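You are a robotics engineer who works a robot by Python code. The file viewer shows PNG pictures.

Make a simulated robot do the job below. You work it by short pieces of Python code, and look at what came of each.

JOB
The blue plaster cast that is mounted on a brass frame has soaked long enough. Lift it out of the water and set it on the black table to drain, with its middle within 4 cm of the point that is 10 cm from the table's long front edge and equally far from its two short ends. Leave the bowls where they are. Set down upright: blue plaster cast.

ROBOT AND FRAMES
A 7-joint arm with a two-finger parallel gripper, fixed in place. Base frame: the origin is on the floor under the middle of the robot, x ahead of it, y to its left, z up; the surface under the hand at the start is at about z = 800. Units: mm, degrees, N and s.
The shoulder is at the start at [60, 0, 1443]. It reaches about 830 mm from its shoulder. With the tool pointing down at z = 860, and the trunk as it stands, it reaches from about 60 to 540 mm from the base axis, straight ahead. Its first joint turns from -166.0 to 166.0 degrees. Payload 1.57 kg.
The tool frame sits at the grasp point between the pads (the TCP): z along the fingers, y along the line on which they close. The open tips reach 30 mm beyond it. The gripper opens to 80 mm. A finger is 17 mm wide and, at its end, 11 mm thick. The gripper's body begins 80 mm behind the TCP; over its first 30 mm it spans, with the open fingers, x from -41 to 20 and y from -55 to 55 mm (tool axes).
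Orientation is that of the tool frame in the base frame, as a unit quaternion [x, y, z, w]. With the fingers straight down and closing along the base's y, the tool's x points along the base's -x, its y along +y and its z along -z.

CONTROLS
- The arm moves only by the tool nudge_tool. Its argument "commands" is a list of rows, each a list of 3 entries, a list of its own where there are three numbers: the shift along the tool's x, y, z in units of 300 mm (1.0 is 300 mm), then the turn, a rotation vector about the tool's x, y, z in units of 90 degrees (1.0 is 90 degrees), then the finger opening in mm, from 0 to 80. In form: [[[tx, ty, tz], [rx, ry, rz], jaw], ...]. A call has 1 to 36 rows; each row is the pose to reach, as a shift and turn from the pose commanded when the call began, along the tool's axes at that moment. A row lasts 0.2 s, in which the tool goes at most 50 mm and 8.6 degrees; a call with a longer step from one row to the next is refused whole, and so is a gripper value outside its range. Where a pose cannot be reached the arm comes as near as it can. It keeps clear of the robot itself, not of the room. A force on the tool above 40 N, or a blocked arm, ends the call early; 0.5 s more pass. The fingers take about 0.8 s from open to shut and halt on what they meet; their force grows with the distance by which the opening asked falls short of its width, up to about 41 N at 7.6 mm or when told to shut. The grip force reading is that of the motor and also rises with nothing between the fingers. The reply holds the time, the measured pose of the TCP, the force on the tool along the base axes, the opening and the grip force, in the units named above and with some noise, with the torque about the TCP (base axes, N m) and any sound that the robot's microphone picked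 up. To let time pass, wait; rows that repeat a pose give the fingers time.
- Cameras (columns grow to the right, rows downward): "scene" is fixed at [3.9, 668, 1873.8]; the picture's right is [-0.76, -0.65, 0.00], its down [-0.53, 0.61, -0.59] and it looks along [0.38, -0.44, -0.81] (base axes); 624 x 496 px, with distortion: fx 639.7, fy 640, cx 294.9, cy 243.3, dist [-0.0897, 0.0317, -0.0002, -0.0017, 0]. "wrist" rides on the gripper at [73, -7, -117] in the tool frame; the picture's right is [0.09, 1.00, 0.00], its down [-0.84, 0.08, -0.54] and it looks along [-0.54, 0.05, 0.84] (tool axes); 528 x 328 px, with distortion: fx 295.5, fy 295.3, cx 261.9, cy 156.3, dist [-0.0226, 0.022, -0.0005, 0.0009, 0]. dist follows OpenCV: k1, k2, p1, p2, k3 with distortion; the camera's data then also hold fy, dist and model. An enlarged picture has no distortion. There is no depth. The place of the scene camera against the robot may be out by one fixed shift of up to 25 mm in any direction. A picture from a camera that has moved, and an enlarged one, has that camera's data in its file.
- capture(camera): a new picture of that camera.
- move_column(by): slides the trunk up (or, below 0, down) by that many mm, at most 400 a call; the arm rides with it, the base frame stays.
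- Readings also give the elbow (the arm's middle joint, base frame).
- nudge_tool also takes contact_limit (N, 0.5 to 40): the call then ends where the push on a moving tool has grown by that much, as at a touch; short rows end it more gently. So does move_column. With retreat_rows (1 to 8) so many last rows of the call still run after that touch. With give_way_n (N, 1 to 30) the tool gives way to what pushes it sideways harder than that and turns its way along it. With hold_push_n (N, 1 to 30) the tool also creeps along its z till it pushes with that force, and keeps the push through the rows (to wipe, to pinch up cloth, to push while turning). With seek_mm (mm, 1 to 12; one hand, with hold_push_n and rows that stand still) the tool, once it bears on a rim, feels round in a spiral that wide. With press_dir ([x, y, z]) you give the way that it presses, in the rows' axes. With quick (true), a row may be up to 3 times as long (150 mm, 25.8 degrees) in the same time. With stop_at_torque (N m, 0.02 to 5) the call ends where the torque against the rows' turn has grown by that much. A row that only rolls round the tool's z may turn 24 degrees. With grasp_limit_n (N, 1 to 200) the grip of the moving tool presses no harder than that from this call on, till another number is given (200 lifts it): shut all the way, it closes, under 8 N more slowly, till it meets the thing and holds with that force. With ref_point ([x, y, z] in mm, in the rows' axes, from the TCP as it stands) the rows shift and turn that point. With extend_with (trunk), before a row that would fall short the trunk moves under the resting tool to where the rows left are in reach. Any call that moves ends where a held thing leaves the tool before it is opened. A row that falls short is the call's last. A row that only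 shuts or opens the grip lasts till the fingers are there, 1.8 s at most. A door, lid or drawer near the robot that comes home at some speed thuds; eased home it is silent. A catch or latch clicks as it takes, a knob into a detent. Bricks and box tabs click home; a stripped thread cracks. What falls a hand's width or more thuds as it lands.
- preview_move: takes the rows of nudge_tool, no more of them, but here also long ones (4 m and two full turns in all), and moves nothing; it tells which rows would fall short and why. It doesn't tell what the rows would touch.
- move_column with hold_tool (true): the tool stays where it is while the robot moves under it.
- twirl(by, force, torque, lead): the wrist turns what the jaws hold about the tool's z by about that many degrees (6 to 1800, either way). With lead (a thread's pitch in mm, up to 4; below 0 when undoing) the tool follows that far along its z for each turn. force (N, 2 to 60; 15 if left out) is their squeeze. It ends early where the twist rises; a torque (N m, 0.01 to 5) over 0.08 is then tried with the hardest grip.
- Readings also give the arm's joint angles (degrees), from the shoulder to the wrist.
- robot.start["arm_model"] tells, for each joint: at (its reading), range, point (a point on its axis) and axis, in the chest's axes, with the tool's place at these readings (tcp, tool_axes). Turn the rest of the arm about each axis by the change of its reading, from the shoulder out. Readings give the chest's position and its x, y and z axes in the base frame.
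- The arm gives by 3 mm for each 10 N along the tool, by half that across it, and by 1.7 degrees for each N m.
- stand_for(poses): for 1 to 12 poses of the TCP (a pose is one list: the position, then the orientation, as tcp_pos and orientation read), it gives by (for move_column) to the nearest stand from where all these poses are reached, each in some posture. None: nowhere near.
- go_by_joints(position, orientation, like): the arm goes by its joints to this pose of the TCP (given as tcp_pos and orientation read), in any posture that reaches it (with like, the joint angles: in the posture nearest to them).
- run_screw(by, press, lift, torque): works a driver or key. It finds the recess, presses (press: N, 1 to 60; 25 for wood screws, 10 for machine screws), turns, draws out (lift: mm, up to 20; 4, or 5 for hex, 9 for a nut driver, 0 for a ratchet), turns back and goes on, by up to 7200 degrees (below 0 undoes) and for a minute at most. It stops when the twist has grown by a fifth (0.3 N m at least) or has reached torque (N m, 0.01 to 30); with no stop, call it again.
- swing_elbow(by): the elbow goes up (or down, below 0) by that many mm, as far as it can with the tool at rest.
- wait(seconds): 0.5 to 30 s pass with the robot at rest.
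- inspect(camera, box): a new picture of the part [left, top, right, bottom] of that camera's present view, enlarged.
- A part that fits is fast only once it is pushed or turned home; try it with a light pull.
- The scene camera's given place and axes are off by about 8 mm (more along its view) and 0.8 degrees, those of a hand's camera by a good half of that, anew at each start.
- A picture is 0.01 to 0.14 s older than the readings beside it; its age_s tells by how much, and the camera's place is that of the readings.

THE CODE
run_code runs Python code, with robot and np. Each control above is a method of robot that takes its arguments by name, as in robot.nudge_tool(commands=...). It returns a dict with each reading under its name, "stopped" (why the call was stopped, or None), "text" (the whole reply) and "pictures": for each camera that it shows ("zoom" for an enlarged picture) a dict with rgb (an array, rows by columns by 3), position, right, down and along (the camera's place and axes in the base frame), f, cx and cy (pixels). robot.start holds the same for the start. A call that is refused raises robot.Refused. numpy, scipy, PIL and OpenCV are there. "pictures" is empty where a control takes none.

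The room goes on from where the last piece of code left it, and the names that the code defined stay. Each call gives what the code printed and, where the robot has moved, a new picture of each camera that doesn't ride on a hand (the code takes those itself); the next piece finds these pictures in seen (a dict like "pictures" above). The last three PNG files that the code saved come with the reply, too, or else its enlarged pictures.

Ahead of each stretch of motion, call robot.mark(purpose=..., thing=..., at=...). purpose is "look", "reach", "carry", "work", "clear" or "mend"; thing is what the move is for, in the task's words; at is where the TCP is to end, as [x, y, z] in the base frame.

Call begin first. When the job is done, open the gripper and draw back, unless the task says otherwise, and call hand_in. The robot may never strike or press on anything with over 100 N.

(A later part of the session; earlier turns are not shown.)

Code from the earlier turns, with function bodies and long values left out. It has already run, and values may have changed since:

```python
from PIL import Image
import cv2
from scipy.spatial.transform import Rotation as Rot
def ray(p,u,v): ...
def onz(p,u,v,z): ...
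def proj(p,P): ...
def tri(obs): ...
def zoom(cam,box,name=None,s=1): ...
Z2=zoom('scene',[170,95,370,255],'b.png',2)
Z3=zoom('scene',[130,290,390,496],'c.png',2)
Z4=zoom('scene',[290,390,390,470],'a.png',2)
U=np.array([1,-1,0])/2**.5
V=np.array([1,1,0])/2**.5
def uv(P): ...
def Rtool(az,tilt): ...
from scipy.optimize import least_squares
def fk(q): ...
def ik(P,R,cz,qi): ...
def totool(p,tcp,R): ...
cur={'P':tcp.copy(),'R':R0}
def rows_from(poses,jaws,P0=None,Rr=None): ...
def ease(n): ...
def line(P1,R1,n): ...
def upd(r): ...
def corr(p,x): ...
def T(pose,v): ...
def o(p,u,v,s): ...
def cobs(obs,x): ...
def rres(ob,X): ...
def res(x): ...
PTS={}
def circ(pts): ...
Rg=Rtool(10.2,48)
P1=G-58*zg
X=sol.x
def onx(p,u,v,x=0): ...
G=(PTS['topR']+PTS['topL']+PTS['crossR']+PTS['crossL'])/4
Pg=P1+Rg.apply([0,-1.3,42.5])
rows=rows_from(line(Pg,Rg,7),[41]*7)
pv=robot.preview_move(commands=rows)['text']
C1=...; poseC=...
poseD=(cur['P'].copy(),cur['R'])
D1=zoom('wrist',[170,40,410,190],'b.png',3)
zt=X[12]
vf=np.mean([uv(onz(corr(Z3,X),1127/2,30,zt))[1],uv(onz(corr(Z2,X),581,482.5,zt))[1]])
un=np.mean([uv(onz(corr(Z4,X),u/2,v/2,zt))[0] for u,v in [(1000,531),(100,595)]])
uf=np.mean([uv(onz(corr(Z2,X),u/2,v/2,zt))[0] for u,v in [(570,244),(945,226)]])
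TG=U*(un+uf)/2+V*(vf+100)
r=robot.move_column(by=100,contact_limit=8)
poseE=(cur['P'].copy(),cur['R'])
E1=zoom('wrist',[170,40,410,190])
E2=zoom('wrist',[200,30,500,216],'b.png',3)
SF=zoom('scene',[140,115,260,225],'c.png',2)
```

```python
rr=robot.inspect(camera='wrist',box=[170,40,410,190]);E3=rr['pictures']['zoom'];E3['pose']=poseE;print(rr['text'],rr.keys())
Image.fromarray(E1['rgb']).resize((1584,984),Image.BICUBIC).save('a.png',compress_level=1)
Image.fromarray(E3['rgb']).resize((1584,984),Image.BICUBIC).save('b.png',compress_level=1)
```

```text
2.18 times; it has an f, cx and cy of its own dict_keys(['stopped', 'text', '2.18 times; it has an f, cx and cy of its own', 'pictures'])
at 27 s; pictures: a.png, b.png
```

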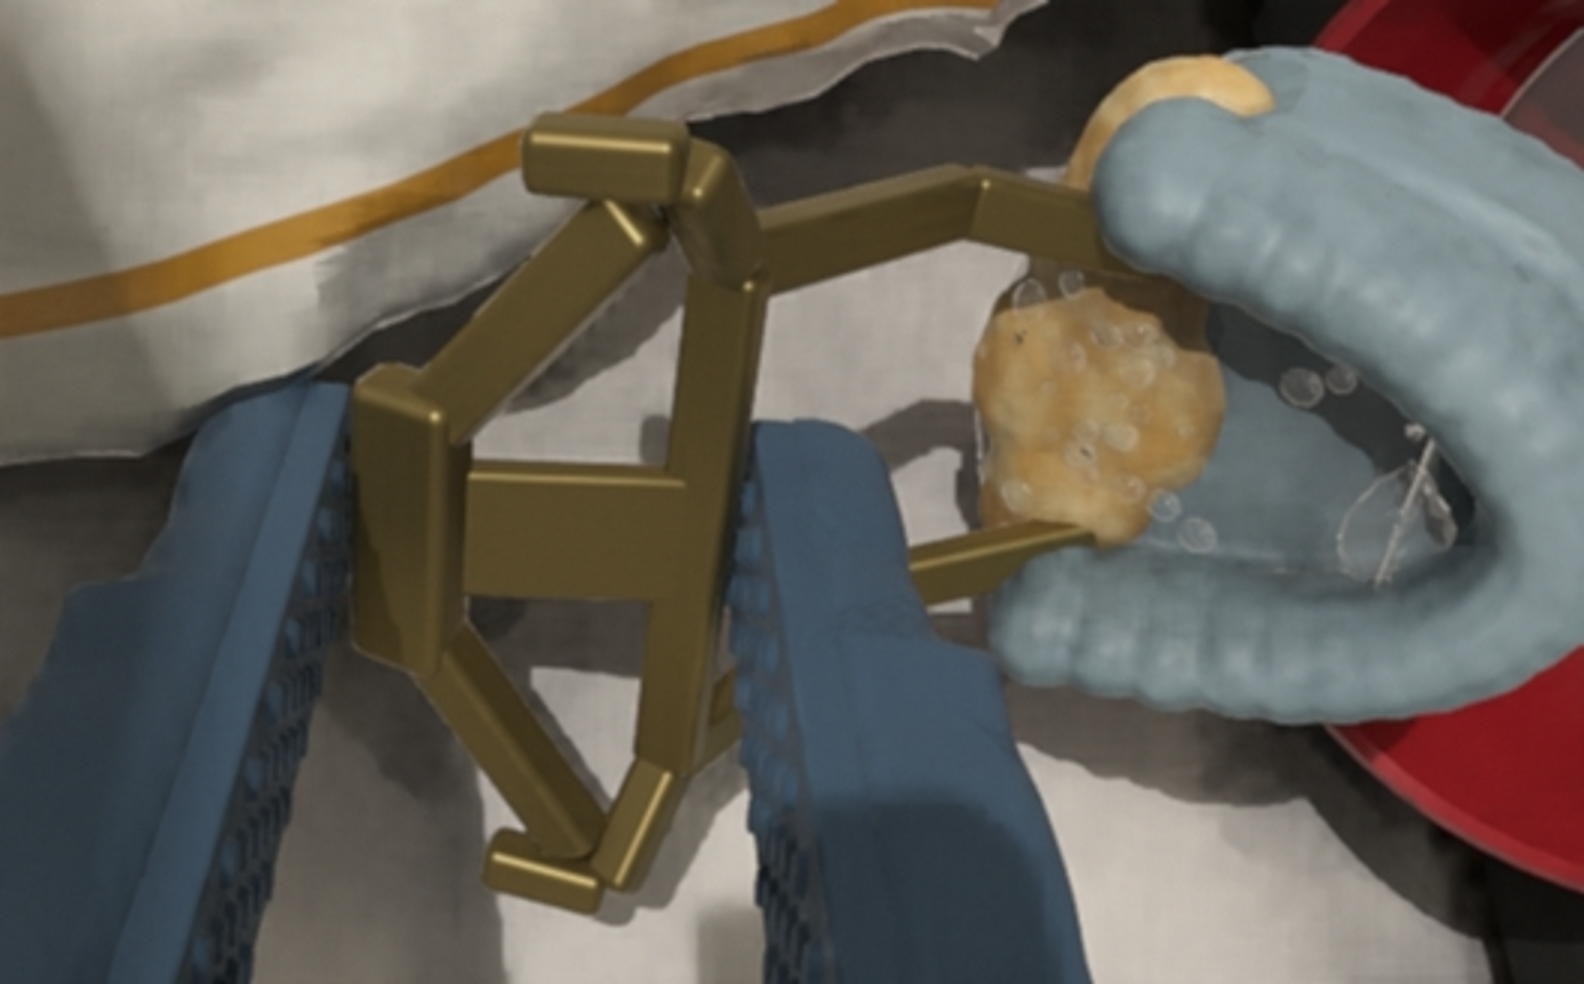

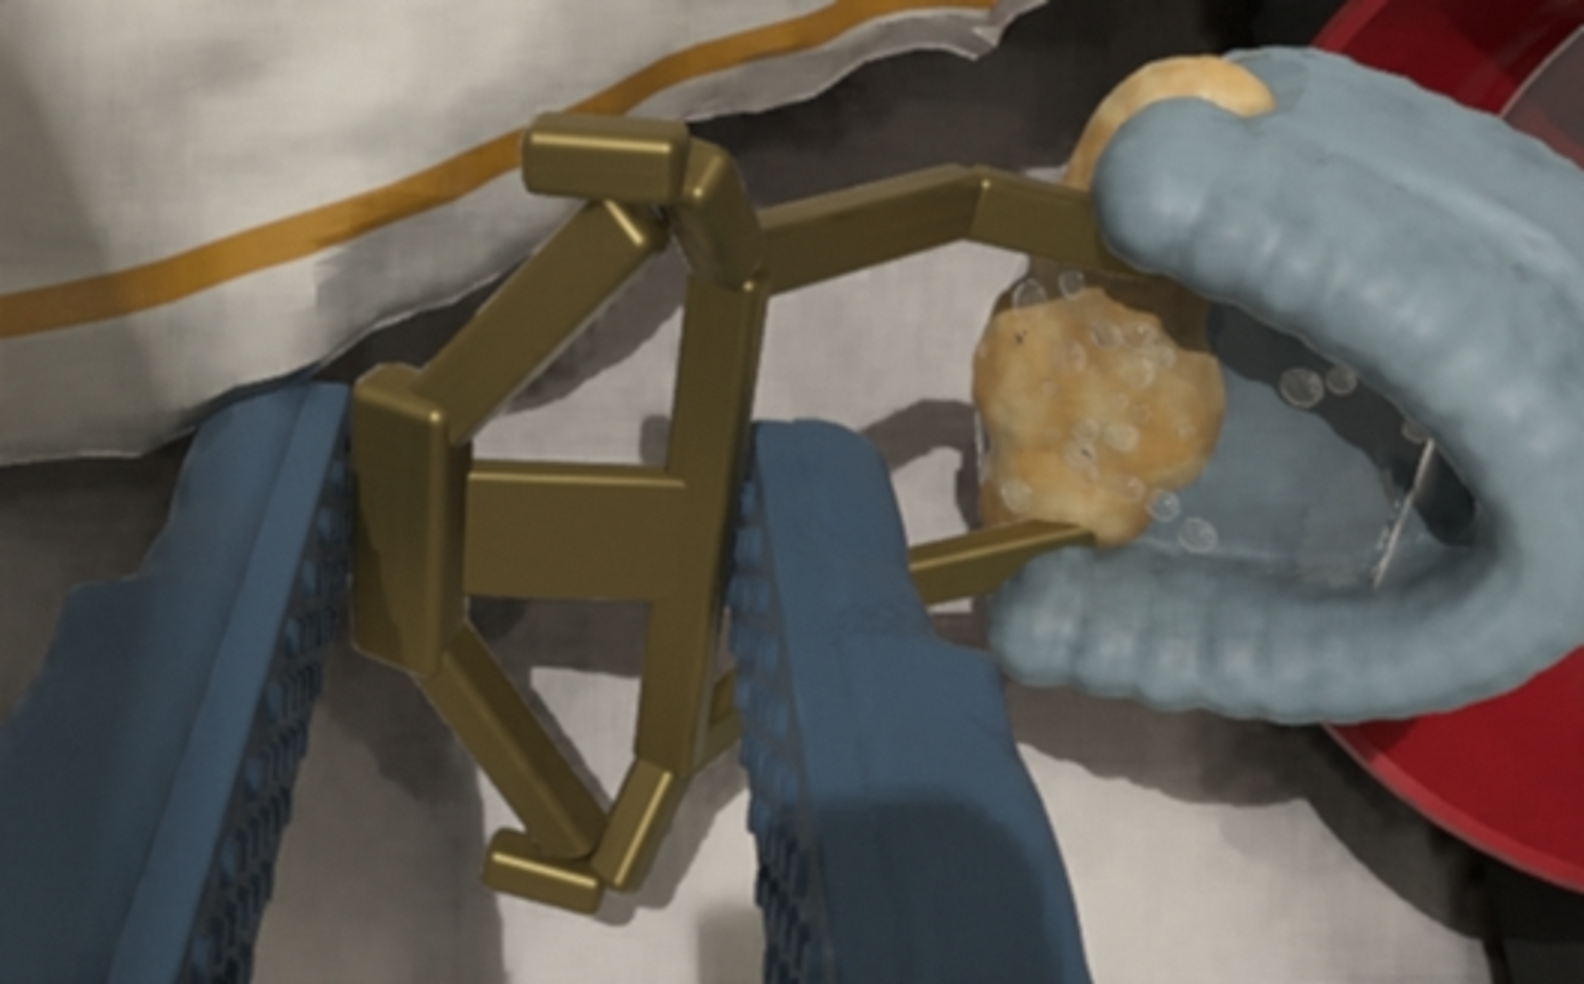

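```python
def fitpose(obs):
    def rs(y):
        R=Rot.from_rotvec(y[3:],degrees=True);out=[]
        for k,ob in obs:
            Pk=G+y[:3]+R.apply(PTS[k]-G)
            out+=list(rres(cobs([ob],X)[0],Pk)*(1 if 'pose' in ob[0] else .5))
        return np.array(out)
    s=least_squares(rs,np.zeros(6),loss='soft_l1');return s.x,np.abs(s.fun).max()
oC=[(k,o(C1,*c,3)) for k,c in dict(kneeR1=(1098,287),kneeR2=(1074,352),pinR=(565,160),plateTR=(452,497),plateBR=(666,541),plateTL=(444,624),plateBL=(655,670),archR=(1275,335)).items()]
oE=[(k,o(E3,*c,3)) for k,c in dict(kneeR1=(984,178),kneeR2=(969,237),pinR=(606,158),pinL=(546,872),plateTR=(470,476),plateBR=(683,483),plateTL=(465,594),plateBL=(672,601),archR=(1150,205),archL=(1040,632)).items()]
oS=[(k,o(SF,*c,2)) for k,c in dict(pinL=(189,349),plateBL=(279,307),plateBR=(322,267),kneeL2=(266,455),kneeL1=(280,437),archR=(437,368),archL=(312,492)).items()]
a=np.radians(10.2);f=np.array([np.cos(a),np.sin(a),0]);n=np.array([-np.sin(a),np.cos(a),0])
for ob in [oC,oE,oE+oS]:
    y,e=fitpose(ob);print(y,e,'pitch',y[3:]@n,'roll',y[3:]@f)
for t in [60,64,66]:
  for P in [np.array([520,72,872.]),np.array([650,100,950.]),np.array([800,132,960.])]:
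    R=Rtool(10.2,t);q,e=ik(P,R,1142,[-10,30,0,100,0,-60,-90]);pts=fk(q)[2]+[0,0,1142]
    print(t,P,q.round(),round(e,1),'elbow',pts[3].round(),'v',uv(pts[3])[1].round(),'wrist',pts[5].round())
```

```text
[-1.462  0.362  0.372  0.335 -0.996 -0.251] 0.41742075745864327 pitch -1.0392388422616625 roll 0.15320872285302492
[  6.523   2.557  92.202  -1.294 -21.749  -3.376] 0.38388015876809334 pitch -21.175803158305456 roll -5.124595865884864
[  6.358   2.332  92.537  -1.209 -21.872  -3.473] 0.8734996982764756 pitch -21.3123600856552 roll -5.063140766350592
60 [520.  72. 872.] [ -8.  -5.   0. 129.   2. -64. -92.] 0.0 elbow [ 66.   1. 841.] v 47.0 wrist [328.  38. 985.]
60 [650. 100. 950.] [ -9.  26.  -0. 106.   1. -72. -91.] 0.0 elbow [217.  26. 886.] v 172.0 wrist [ 458.   66. 1063.]
60 [800. 132. 960.] [-10.  56.   0.  54.   0. -50. -90.] 0.0 elbow [321.  46. 998.] v 259.0 wrist [ 608.   98. 1073.]
64 [520.  72. 872.] [ -8.  -7.   0. 129.   2. -57. -92.] 0.0 elbow [ 51.  -1. 841.] v 36.0 wrist [321.  36. 971.]
64 [650. 100. 950.] [ -9.  23.   0. 107.   1. -66. -91.] 0.0 elbow [205.  24. 879.] v 162.0 wrist [ 451.   64. 1049.]
64 [800. 132. 960.] [-10.  53.   0.  57.   0. -46. -90.] 0.0 elbow [313.  45. 985.] v 253.0 wrist [ 601.   96. 1059.]
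66 [520.  72. 872.] [ -8.  -9.   0. 128.   3. -54. -93.] 0.0 elbow [ 45.  -2. 841.] v 30.0 wrist [318.  36. 964.]
66 [650. 100. 950.] [ -9.  22.   0. 107.   1. -63. -91.] 0.0 elbow [199.  23. 876.] v 157.0 wrist [ 448.   64. 1042.]
66 [800. 132. 960.] [-10.  51.   0.  58.   0. -44. -90.] 0.0 elbow [310.  44. 979.] v 250.0 wrist [ 598.   96. 1052.]
at 27 s; pictures: none, as the robot has not moved
```

```python
yC,_=fitpose(oC);yE,_=fitpose(oE)
RC=Rot.from_rotvec(yC[3:],degrees=True);RE=Rot.from_rotvec(yE[3:],degrees=True)
dR=RE*RC.inv()
Rl=dR.inv()*cur['R']
GE=G+yE[:3];Gt=cur['R'].inv().apply(GE-cur['P']);print('G in tool',Gt)
G2=GE-8*f
P2=G2-Rl.apply(Gt);print(P2,Rl.as_matrix())
rows=rows_from(line(P2,Rl,10),[0]*10)
pv=robot.preview_move(commands=rows)['text'];print(pv)
if 'every row' in pv:
    robot.mark(purpose='carry',thing='blue plaster cast',at=[float(x) for x in P2])
    r=robot.nudge_tool(commands=rows,grasp_limit_n=30);upd(r)
    poseF=(cur['P'].copy(),cur['R'])
    Fw=zoom('wrist',[170,40,410,190],'b.png',3);Fw['pose']=poseF
    SG=zoom('scene',[140,115,260,225],'c.png',2)
```

```text
G in tool [-1.098  1.151 25.643]
[809.508 131.004 984.35 ] [[ 0.216 -0.872  0.439]
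 [-0.971 -0.146  0.188]
 [-0.1   -0.467 -0.878]]
would fall short: row 4, 5, 6, 7, 8, 9, 10 (row 4: the arm is stretched; short by 1.0 mm and 4.0 degrees; no clear posture reaches the last pose from here; with extend_with the robot looks for a place from which the rows are in reach)
at 27 s; pictures: scene
```

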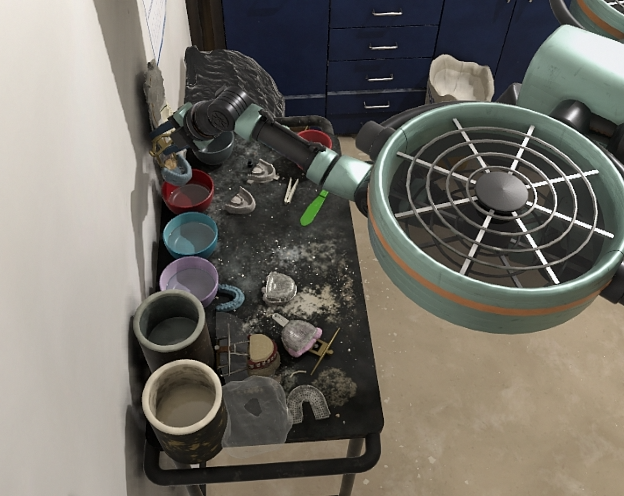

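```python
H1=zoom('wrist',[205,80,305,160],'a.png',3);H1['pose']=poseE
H2=zoom('scene',[145,125,190,161],'b.png',2)
E4=zoom('wrist',[170,40,410,190]);E4['pose']=poseE
def flow(p,q,pts):
    g=lambda z:cv2.cvtColor(z['rgb'],cv2.COLOR_RGB2GRAY)
    a=np.array(pts,np.float32).reshape(-1,1,2)
    b,st,_=cv2.calcOpticalFlowPyrLK(g(p),g(q),a,None,winSize=(21,21));return (b-a)[:,0]
fp=np.array([(984,178),(670,152),(435,414),(683,483),(1085,450)])/3
print(flow(E1,E4,fp))
for k in ['topR','topL','crossR','crossL','plateTR','plateBR','pinR','pinL','archR','archL','front']:
    print(k,poseE[1].inv().apply(GE+RE.apply(PTS[k]-G)-poseE[0]).round(1), poseC[1].inv().apply(G+yC[:3]+RC.apply(PTS[k]-G)-poseC[0]).round(1))
```

```text
[[ 0.006  0.032]
 [-0.029 -0.003]
 [-0.012 -0.03 ]
 [-0.218 -0.01 ]
 [ 0.105  0.201]]
topR [  9.5 -11.1  23.4] [ 10.2 -12.5  17.4]
topL [-12.5 -11.   26.4] [-11.9 -12.5  18.1]
crossR [22.5 12.7 23.3] [22.8 10.5 10.3]
crossL [-23.9  13.9  29.5] [-24.   11.4  11.4]
plateTR [ 4.2 -6.2 25. ] [ 4.8 -7.6 16.7]
plateBR [ 4.9 10.8 25.9] [ 5.   8.7 11.8]
pinR [31.9  1.7 17.8] [33.  -1.2  9.9]
pinL [-34.8   3.1  25.7] [-34.3  -0.7  10.6]
archR [24.5 48.8 46.1] [21.8 52.3 19.5]
archL [-19.3  49.3  51.5] [-22.4  52.3  20.2]
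front [ 1.6 85.6 26. ] [  0.5  78.8 -14. ]
at 27 s; pictures: a.png, b.png
```

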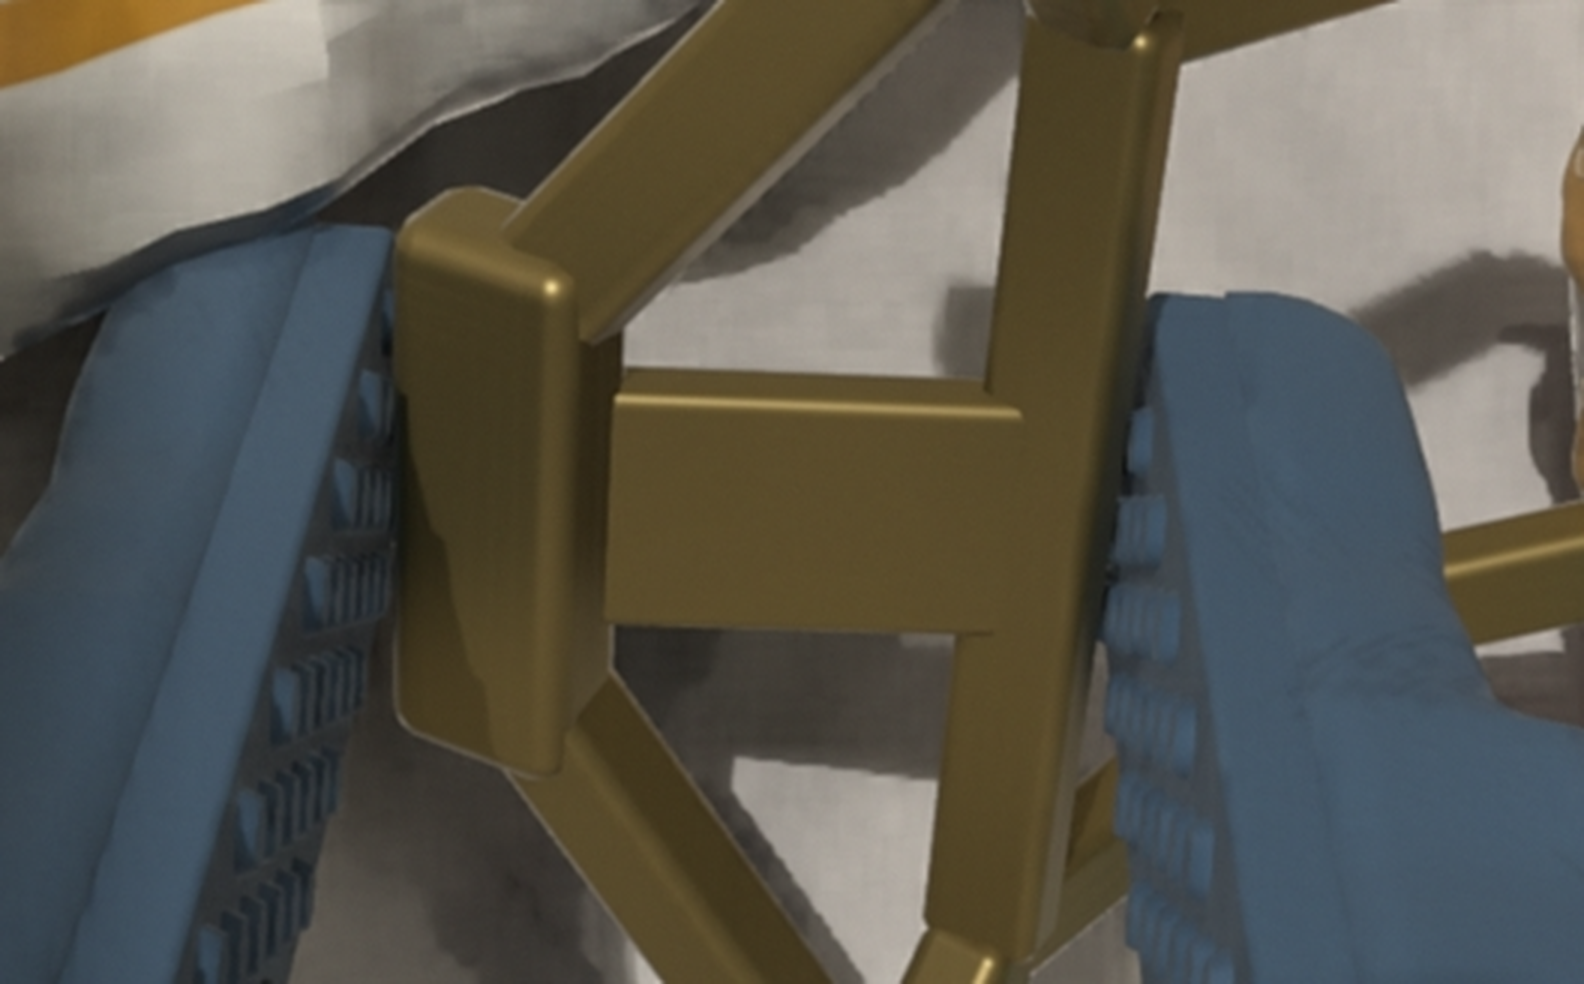

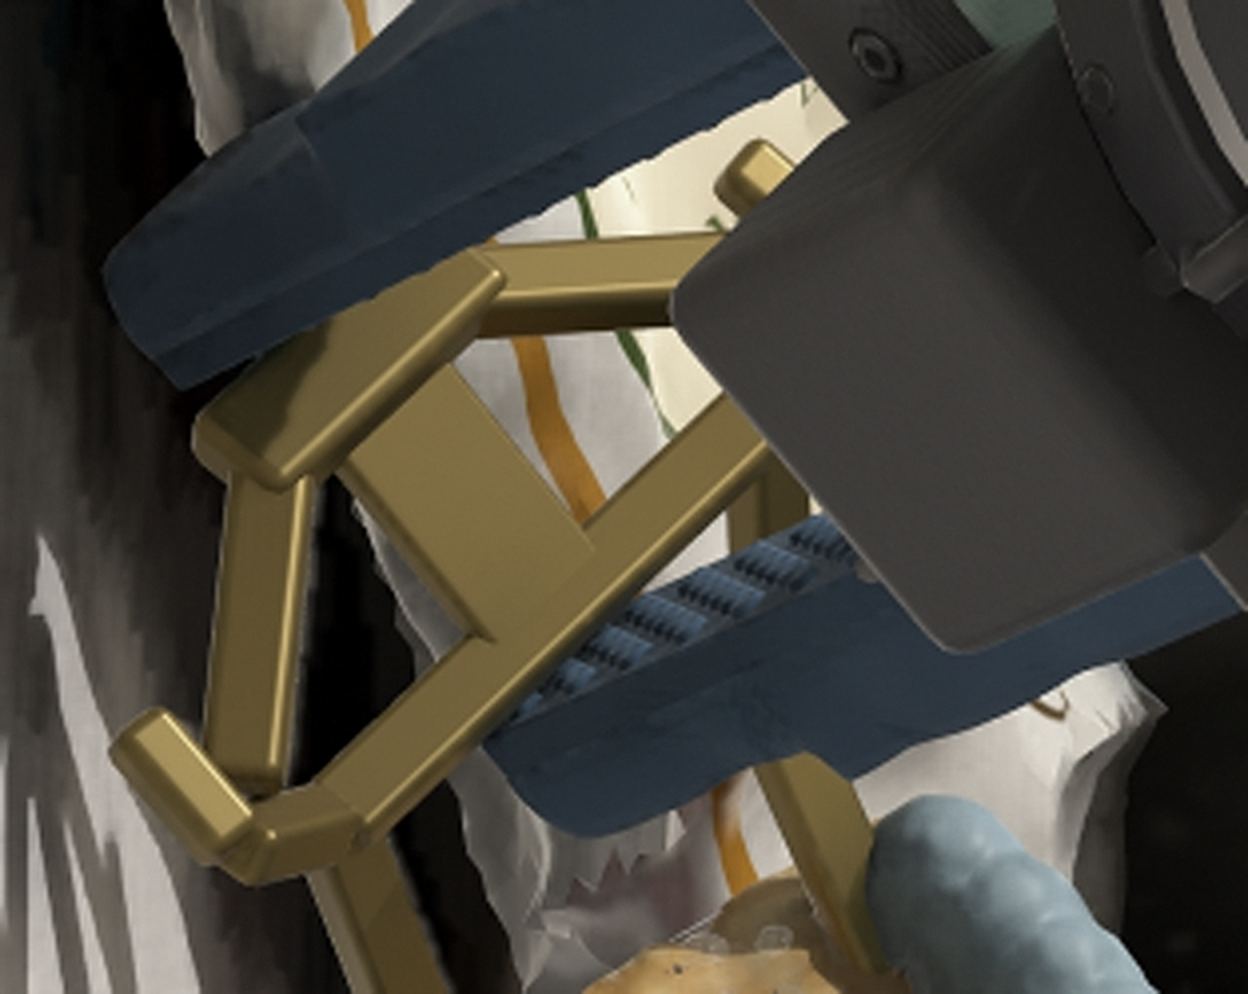

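```python
robot.mark(purpose='mend',thing='grip on the brass frame of the blue plaster cast',at=[float(x) for x in cur['P']])
r=robot.nudge_tool(commands=[[[0,0,0],[0,0,0],0]]*3,grasp_limit_n=32);upd(r)
E5=zoom('wrist',[170,40,410,190],'a.png',3);E5['pose']=(cur['P'].copy(),cur['R'])
print(flow(E1,E5,fp))
```

```text
clock: 27.3
tcp_pos: [811.0, 134.3, 979.7]
orientation: [0.701, -0.585, 0.261, -0.312]
contact_force: [-0.3, -0.6, -1.2]
mean force: [-0.03, -0.21, -1.3]
ft_torque: [0.0, -0.02, 0.01]
grip_width: 31.4
gripper_force: 32.0
joint angles: [-9.4, 73.8, -2.7, 30.2, 2.2, -55.9, -89.5]
elbow: [350.9, 46.8, 1087.1]
joints allow a turn about the tool's z of: [280.0, -90.0]
trunk travel left (down, up): [-518.0, 472.0]
chest position: [-0.8, 0.3, 1141.9]
chest axes: [[1.0, 0.0, -0.0002], [0.0, 1.0, 0.0], [0.0002, 0.0, 1.0]]
[[-0.007  0.072]
 [-0.106 -0.017]
 [-0.062 -0.097]
 [-0.928 -0.08 ]
 [ 0.363  0.512]]
at 27 s; pictures: scene, a.png
```

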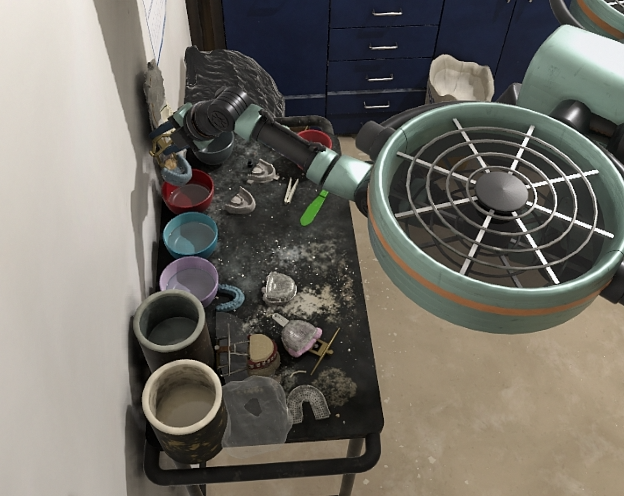

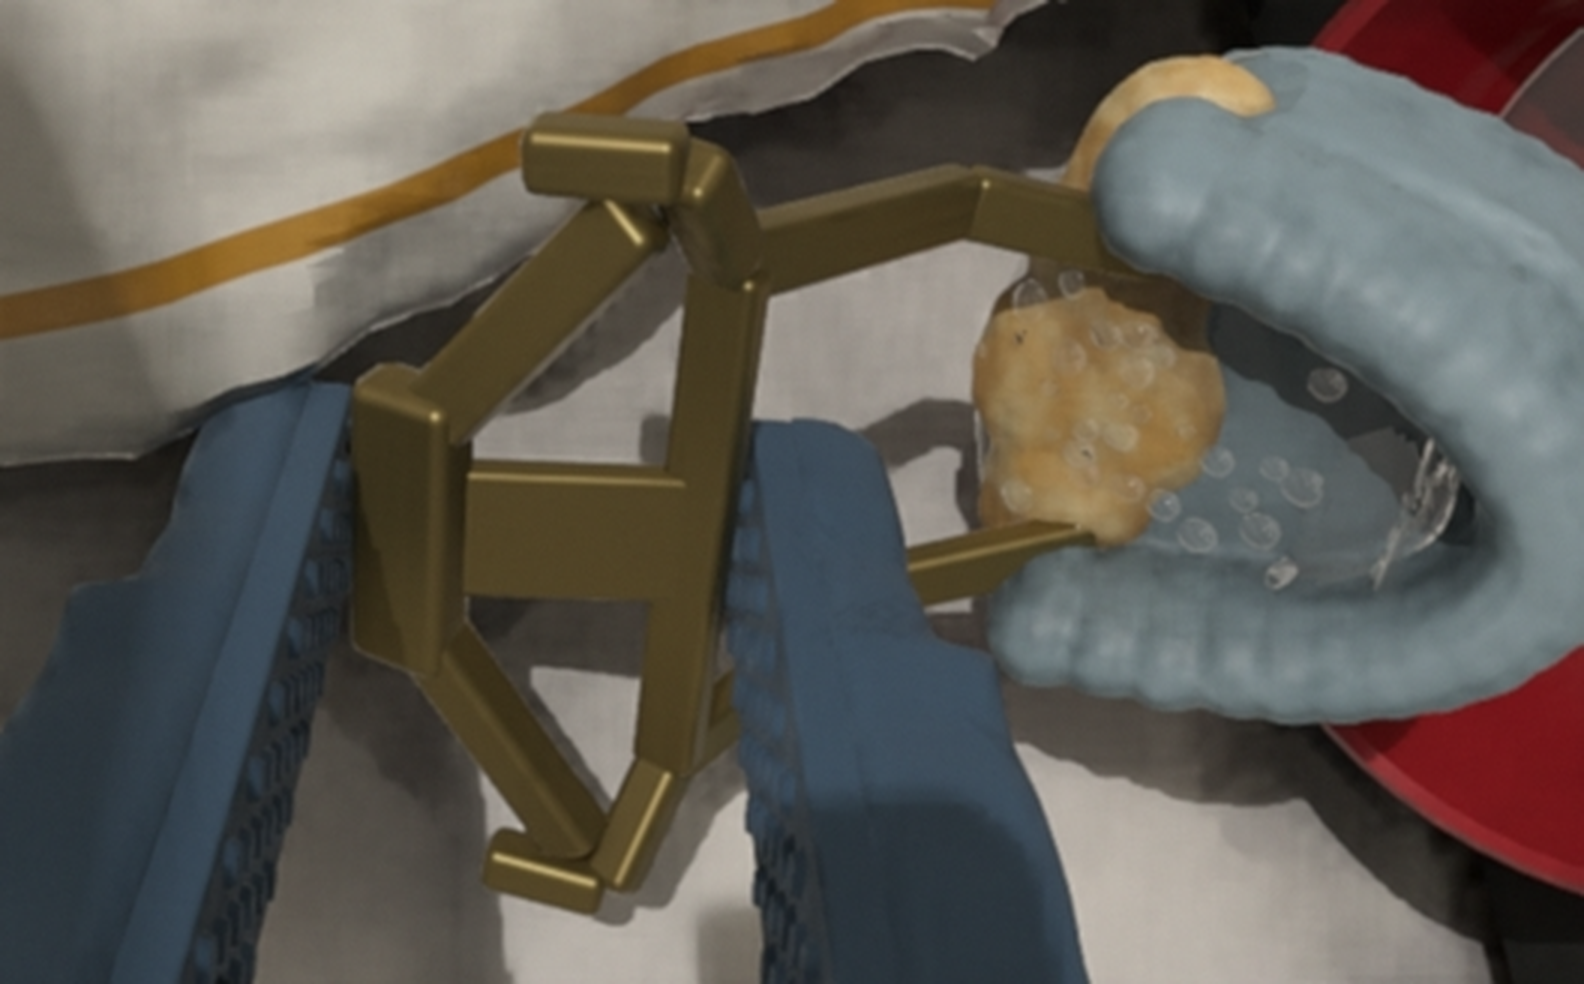

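```python
Rl=dR.inv()*poseE[1]
Rot_obj=poseE[1].inv()*dR   # level-object axes in the tool
corners=np.array([s*f+l*n+[0,0,-71] for s,l in [(-88,0),(-78,22),(-78,-22),(-25,33),(-25,-33)]])
Gs=cur['P']+cur['R'].apply(Gt)
Ge=TG+44*f;Ge[2]=882
N=26;path=[];rv=(cur['R'].inv()*Rl).as_rotvec()
sm=lambda x:(lambda t:t*t*(3-2*t))(np.clip(x,0,1))
for i in range(1,N+1):
    t=i/N;s=(1-np.cos(np.pi*min(t/0.92,1)))/2
    Gi=Gs+(Ge-Gs)*s;Gi[2]=Gs[2]+10*sm(t/0.2)+(Ge[2]-Gs[2]-10)*sm((t-0.38)/0.62)
    Ri=cur['R']*Rot.from_rotvec(rv*sm((t-0.3)/0.65))
    Pi=Gi-Ri.apply(Gt);path.append((Pi,Ri))
    c=Gi+(Ri*Rot_obj).apply(corners)
    if i%2==0: print(i,Pi.round(),'nose',c[0].round(),'rear',c[3].round(),c[4].round())
rows=rows_from(path,[0]*N)
print(robot.preview_move(commands=rows)['text'])
print(robot.preview_move(commands=rows_from(path+[(path[-1][0]-[0,0,22],Rl)],[0]*(N+1)))['text'])
q,e=ik(path[-1][0]-[0,0,17],Rl,1142,[-10,30,0,100,0,-60,-90]);print(q,e,fk(q)[2][3]+[0,0,1142])
SH=zoom('scene',[240,195,370,305]);im=cv2.resize(SH['rgb'],None,fx=2,fy=2,interpolation=cv2.INTER_CUBIC)
fpw=(Ge+corners)[[0,1,3,4,2]];fpw[:,2]=zt
cv2.polylines(im,[(proj(corr(SH,X),fpw)*2).astype(np.int32)],True,(255,255,0),2)
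cv2.circle(im,tuple(int(v) for v in proj(corr(SH,X),TG)[0]*2),6,(255,0,0),-1)
Image.fromarray(im).save('a.png')
```

```text
2 [806. 133. 983.] nose [767. 124. 868.] rear [822. 164. 887.] [829.  99. 893.]
4 [791. 130. 988.] nose [752. 120. 874.] rear [807. 161. 893.] [814.  96. 898.]
6 [768. 125. 990.] nose [729. 115. 875.] rear [784. 156. 894.] [791.  90. 899.]
8 [738. 118. 990.] nose [699. 108. 875.] rear [754. 149. 894.] [761.  84. 899.]
10 [703. 110. 990.] nose [662. 100. 876.] rear [717. 141. 894.] [724.  76. 899.]
12 [665. 101. 986.] nose [620.  92. 874.] rear [676. 133. 890.] [684.  68. 895.]
14 [629.  93. 977.] nose [577.  83. 867.] rear [634. 125. 880.] [642.  60. 884.]
16 [595.  85. 963.] nose [537.  75. 857.] rear [593. 117. 867.] [603.  52. 870.]
18 [566.  78. 948.] nose [502.  68. 845.] rear [558. 111. 852.] [569.  46. 854.]
20 [544.  72. 932.] nose [474.  63. 833.] rear [531. 106. 837.] [542.  41. 838.]
22 [531.  69. 919.] nose [457.  59. 823.] rear [513. 103. 824.] [525.  38. 824.]
24 [527.  68. 909.] nose [451.  58. 815.] rear [507. 102. 815.] [518.  37. 815.]
26 [527.  68. 905.] nose [450.  58. 811.] rear [507. 102. 811.] [518.  37. 811.]
every row is in reach
every row is in reach
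[  -3.992   23.805   -0.     115.017    9.686 -111.352  -91.369] 6.476914058613704e-13 [208.383  10.32  879.755]
at 30 s; pictures: scene, a.png
```

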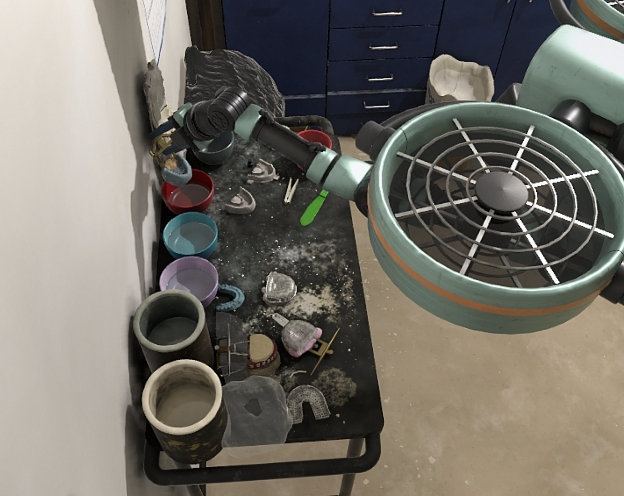

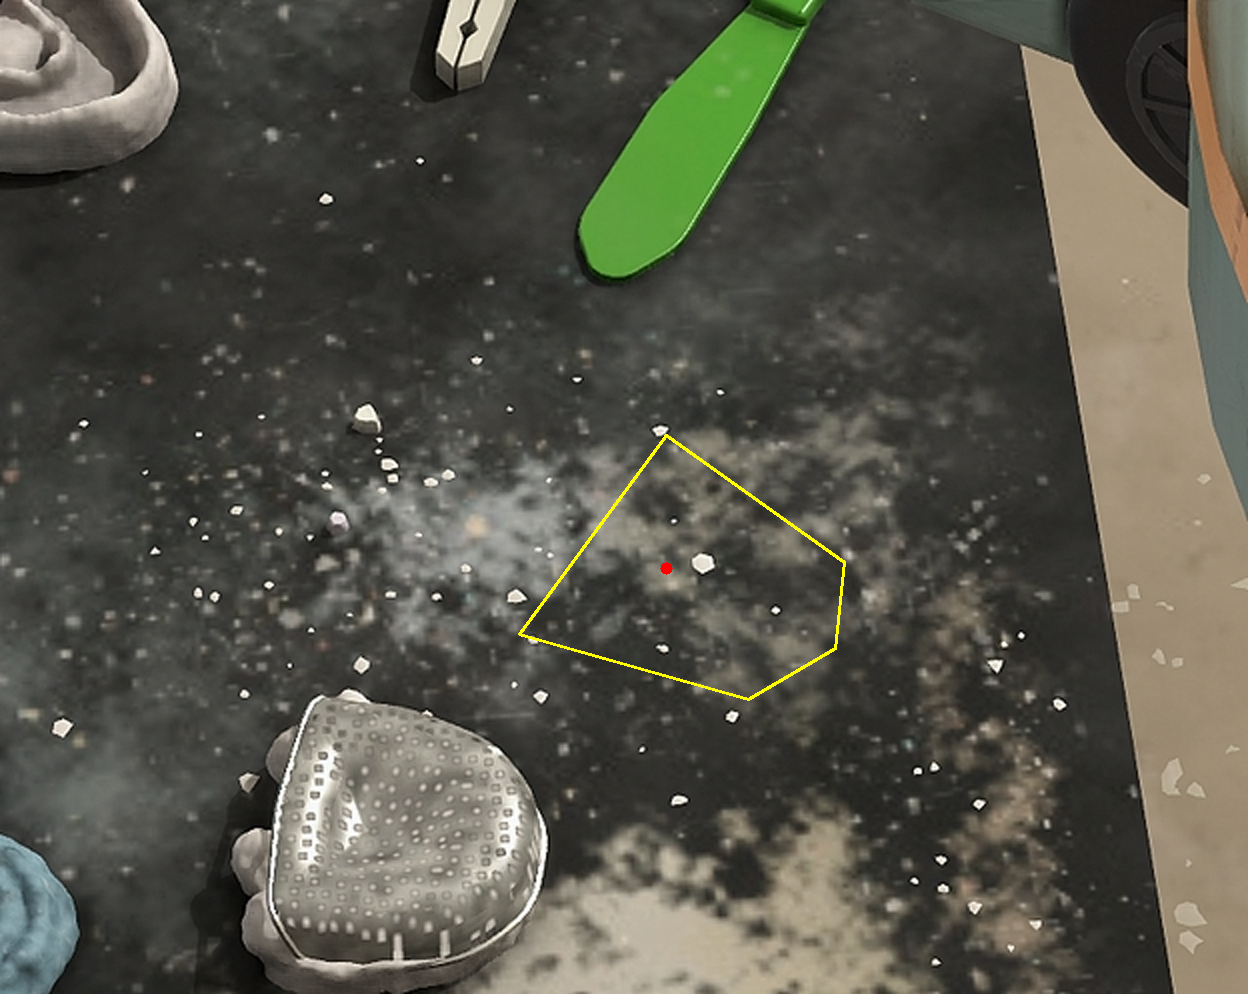

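```python
robot.mark(purpose='carry',thing='blue plaster cast',at=[float(x) for x in path[-1][0]-[0,0,16]])
r=robot.nudge_tool(commands=rows);upd(r);print(r['stopped'])
poseF=(cur['P'].copy(),cur['R'])
Fw=zoom('wrist',[170,40,410,190]);Fw['pose']=poseF
print(flow(E1,Fw,fp))
Fx=zoom('wrist',[200,20,500,206],'b.png',3);Fx['pose']=poseF
SG=zoom('scene',[255,205,345,277],'c.png',2)
```

```text
clock: 35.3
tcp_pos: [525.8, 68.0, 904.6]
orientation: [0.748, -0.617, 0.113, -0.218]
contact_force: [0.0, 0.7, -1.4]
ft_torque: [-0.01, -0.04, 0.04]
grip_width: 31.4
gripper_force: 31.5
joint angles: [-4.2, 25.7, 0.2, 115.6, 9.7, -114.0, -90.9]
elbow: [216.1, 10.6, 889.3]
joints allow a turn about the tool's z of: [340.0, -150.0]
trunk travel left (down, up): [-518.0, 472.0]
chest position: [-0.5, 0.9, 1143.7]
chest axes: [[1.0, 0.0, -0.0001], [0.0, 1.0, 0.0], [0.0001, 0.0, 1.0]]
None
[[   5.449   -5.601]
 [ -52.568 -142.092]
 [  -2.274 -233.618]
 [ 182.967  -39.131]
 [  -0.238   -0.221]]
at 35 s; pictures: scene, b.png, c.png
```

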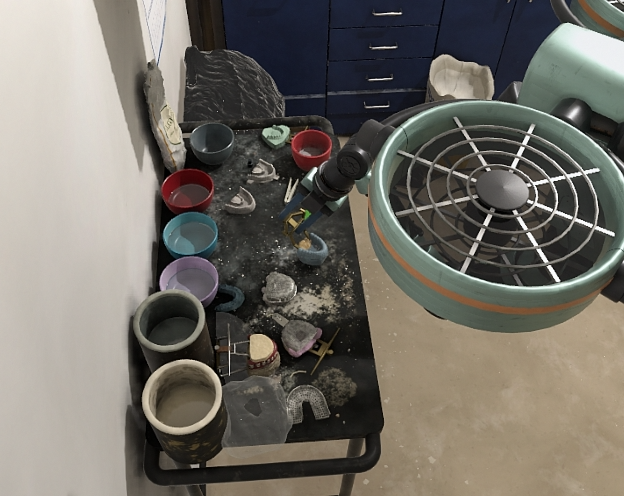

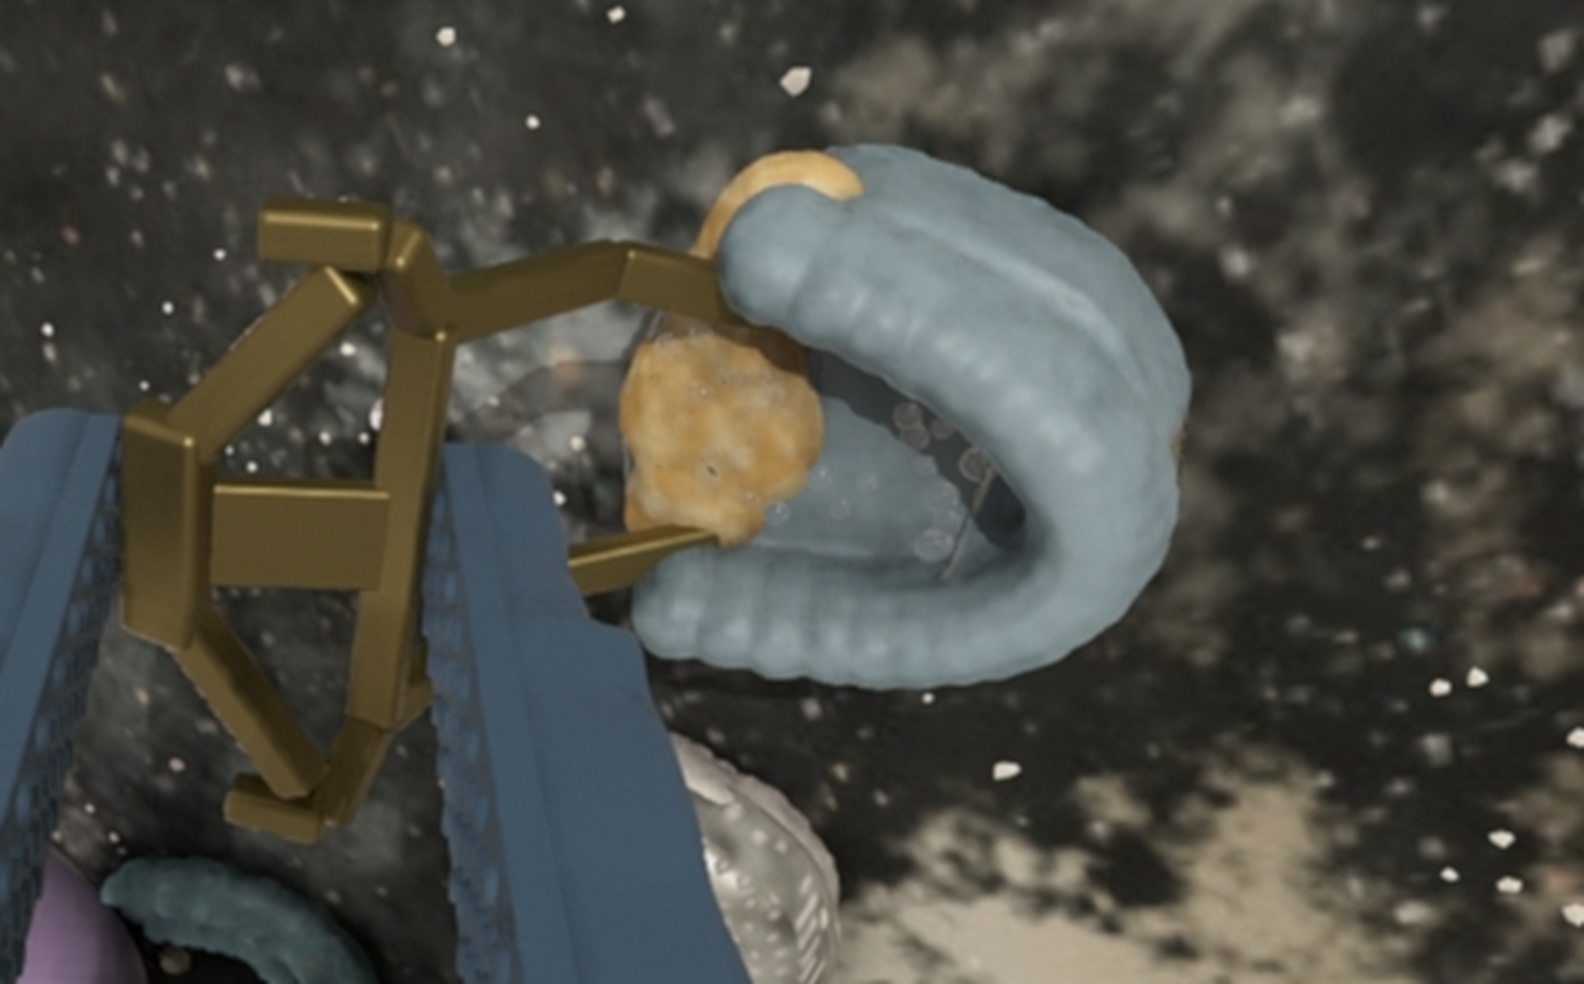

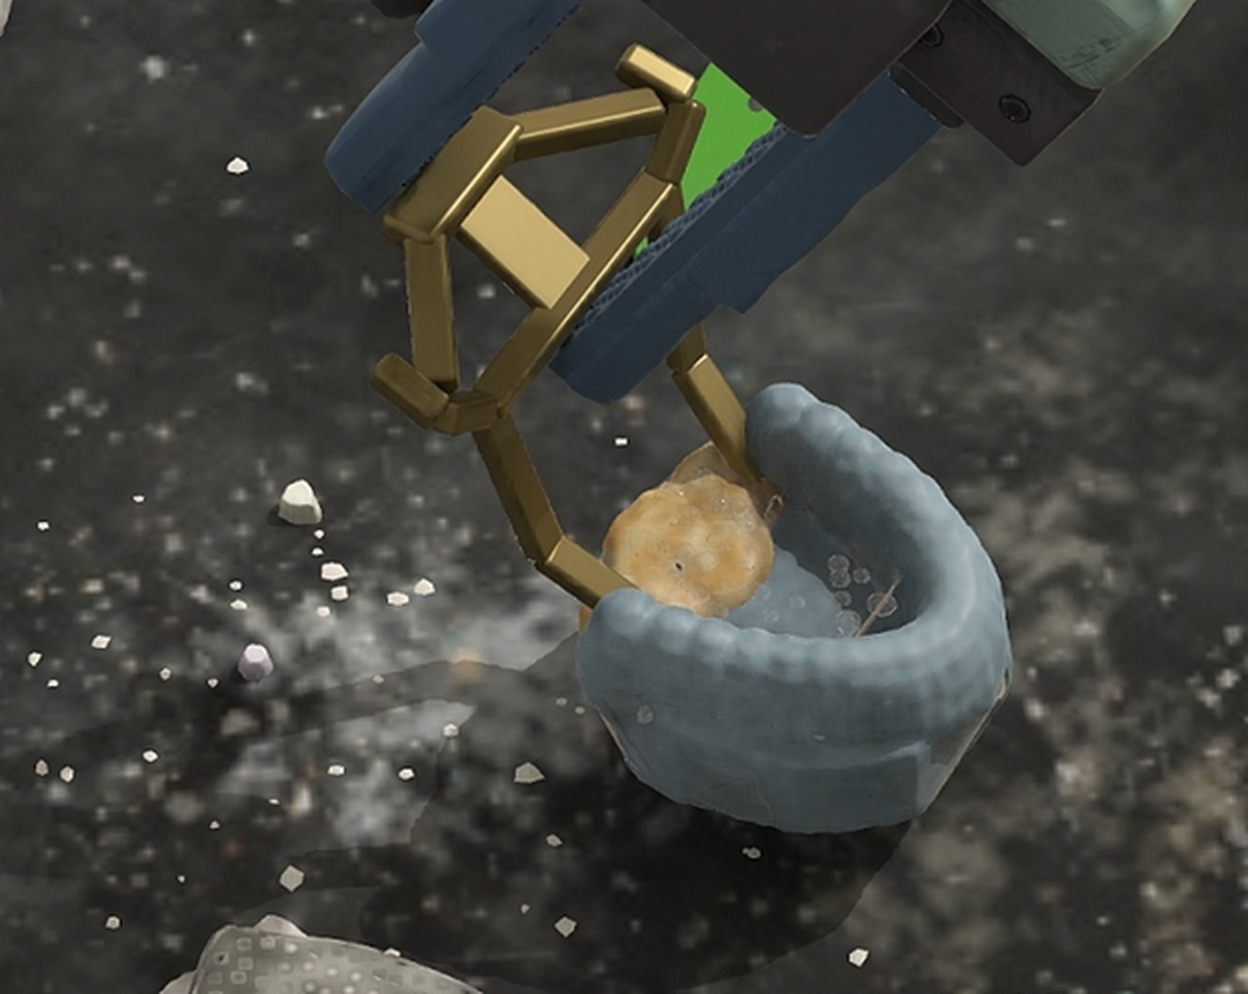

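```python
dz=[2.5,6,9,11.5,13]+list(np.arange(14,26,1.0))
rows=rows_from([(cur['P']-[0,0,d],cur['R']) for d in dz],[0]*len(dz))
r=robot.nudge_tool(commands=rows,contact_limit=2);upd(r);print(r['stopped'])
poseG=(cur['P'].copy(),cur['R'])
Gx=zoom('wrist',[200,20,500,206],'b.png',3);Gx['pose']=poseG
SI=zoom('scene',[255,205,345,277],'c.png',2)
```

```text
clock: 37.8
tcp_pos: [526.8, 67.2, 887.9]
orientation: [0.748, -0.617, 0.113, -0.218]
contact_force: [-0.1, 0.3, 0.2]
ft_torque: [-0.01, 0.03, 0.02]
grip_width: 31.4
gripper_force: 31.7
joint angles: [-4.0, 23.6, 0.1, 115.0, 9.6, -111.3, -91.4]
elbow: [207.3, 8.8, 879.8]
joints allow a turn about the tool's z of: [340.0, -90.0]
trunk travel left (down, up): [-519.0, 471.0]
chest position: [-0.6, 0.9, 1143.7]
chest axes: [[1.0, 0.0, 0.0], [0.0, 1.0, 0.0], [0.0, 0.0, 1.0]]
stopped in row 10: the force on the tool changed by as much as was asked; the commanded pose now lies on the row's line, as far along as the tool got
stopped in row 10: the force on the tool changed by as much as was asked; the commanded pose now lies on the row's line, as far along as the tool got
at 38 s; pictures: scene, b.png, c.png
```

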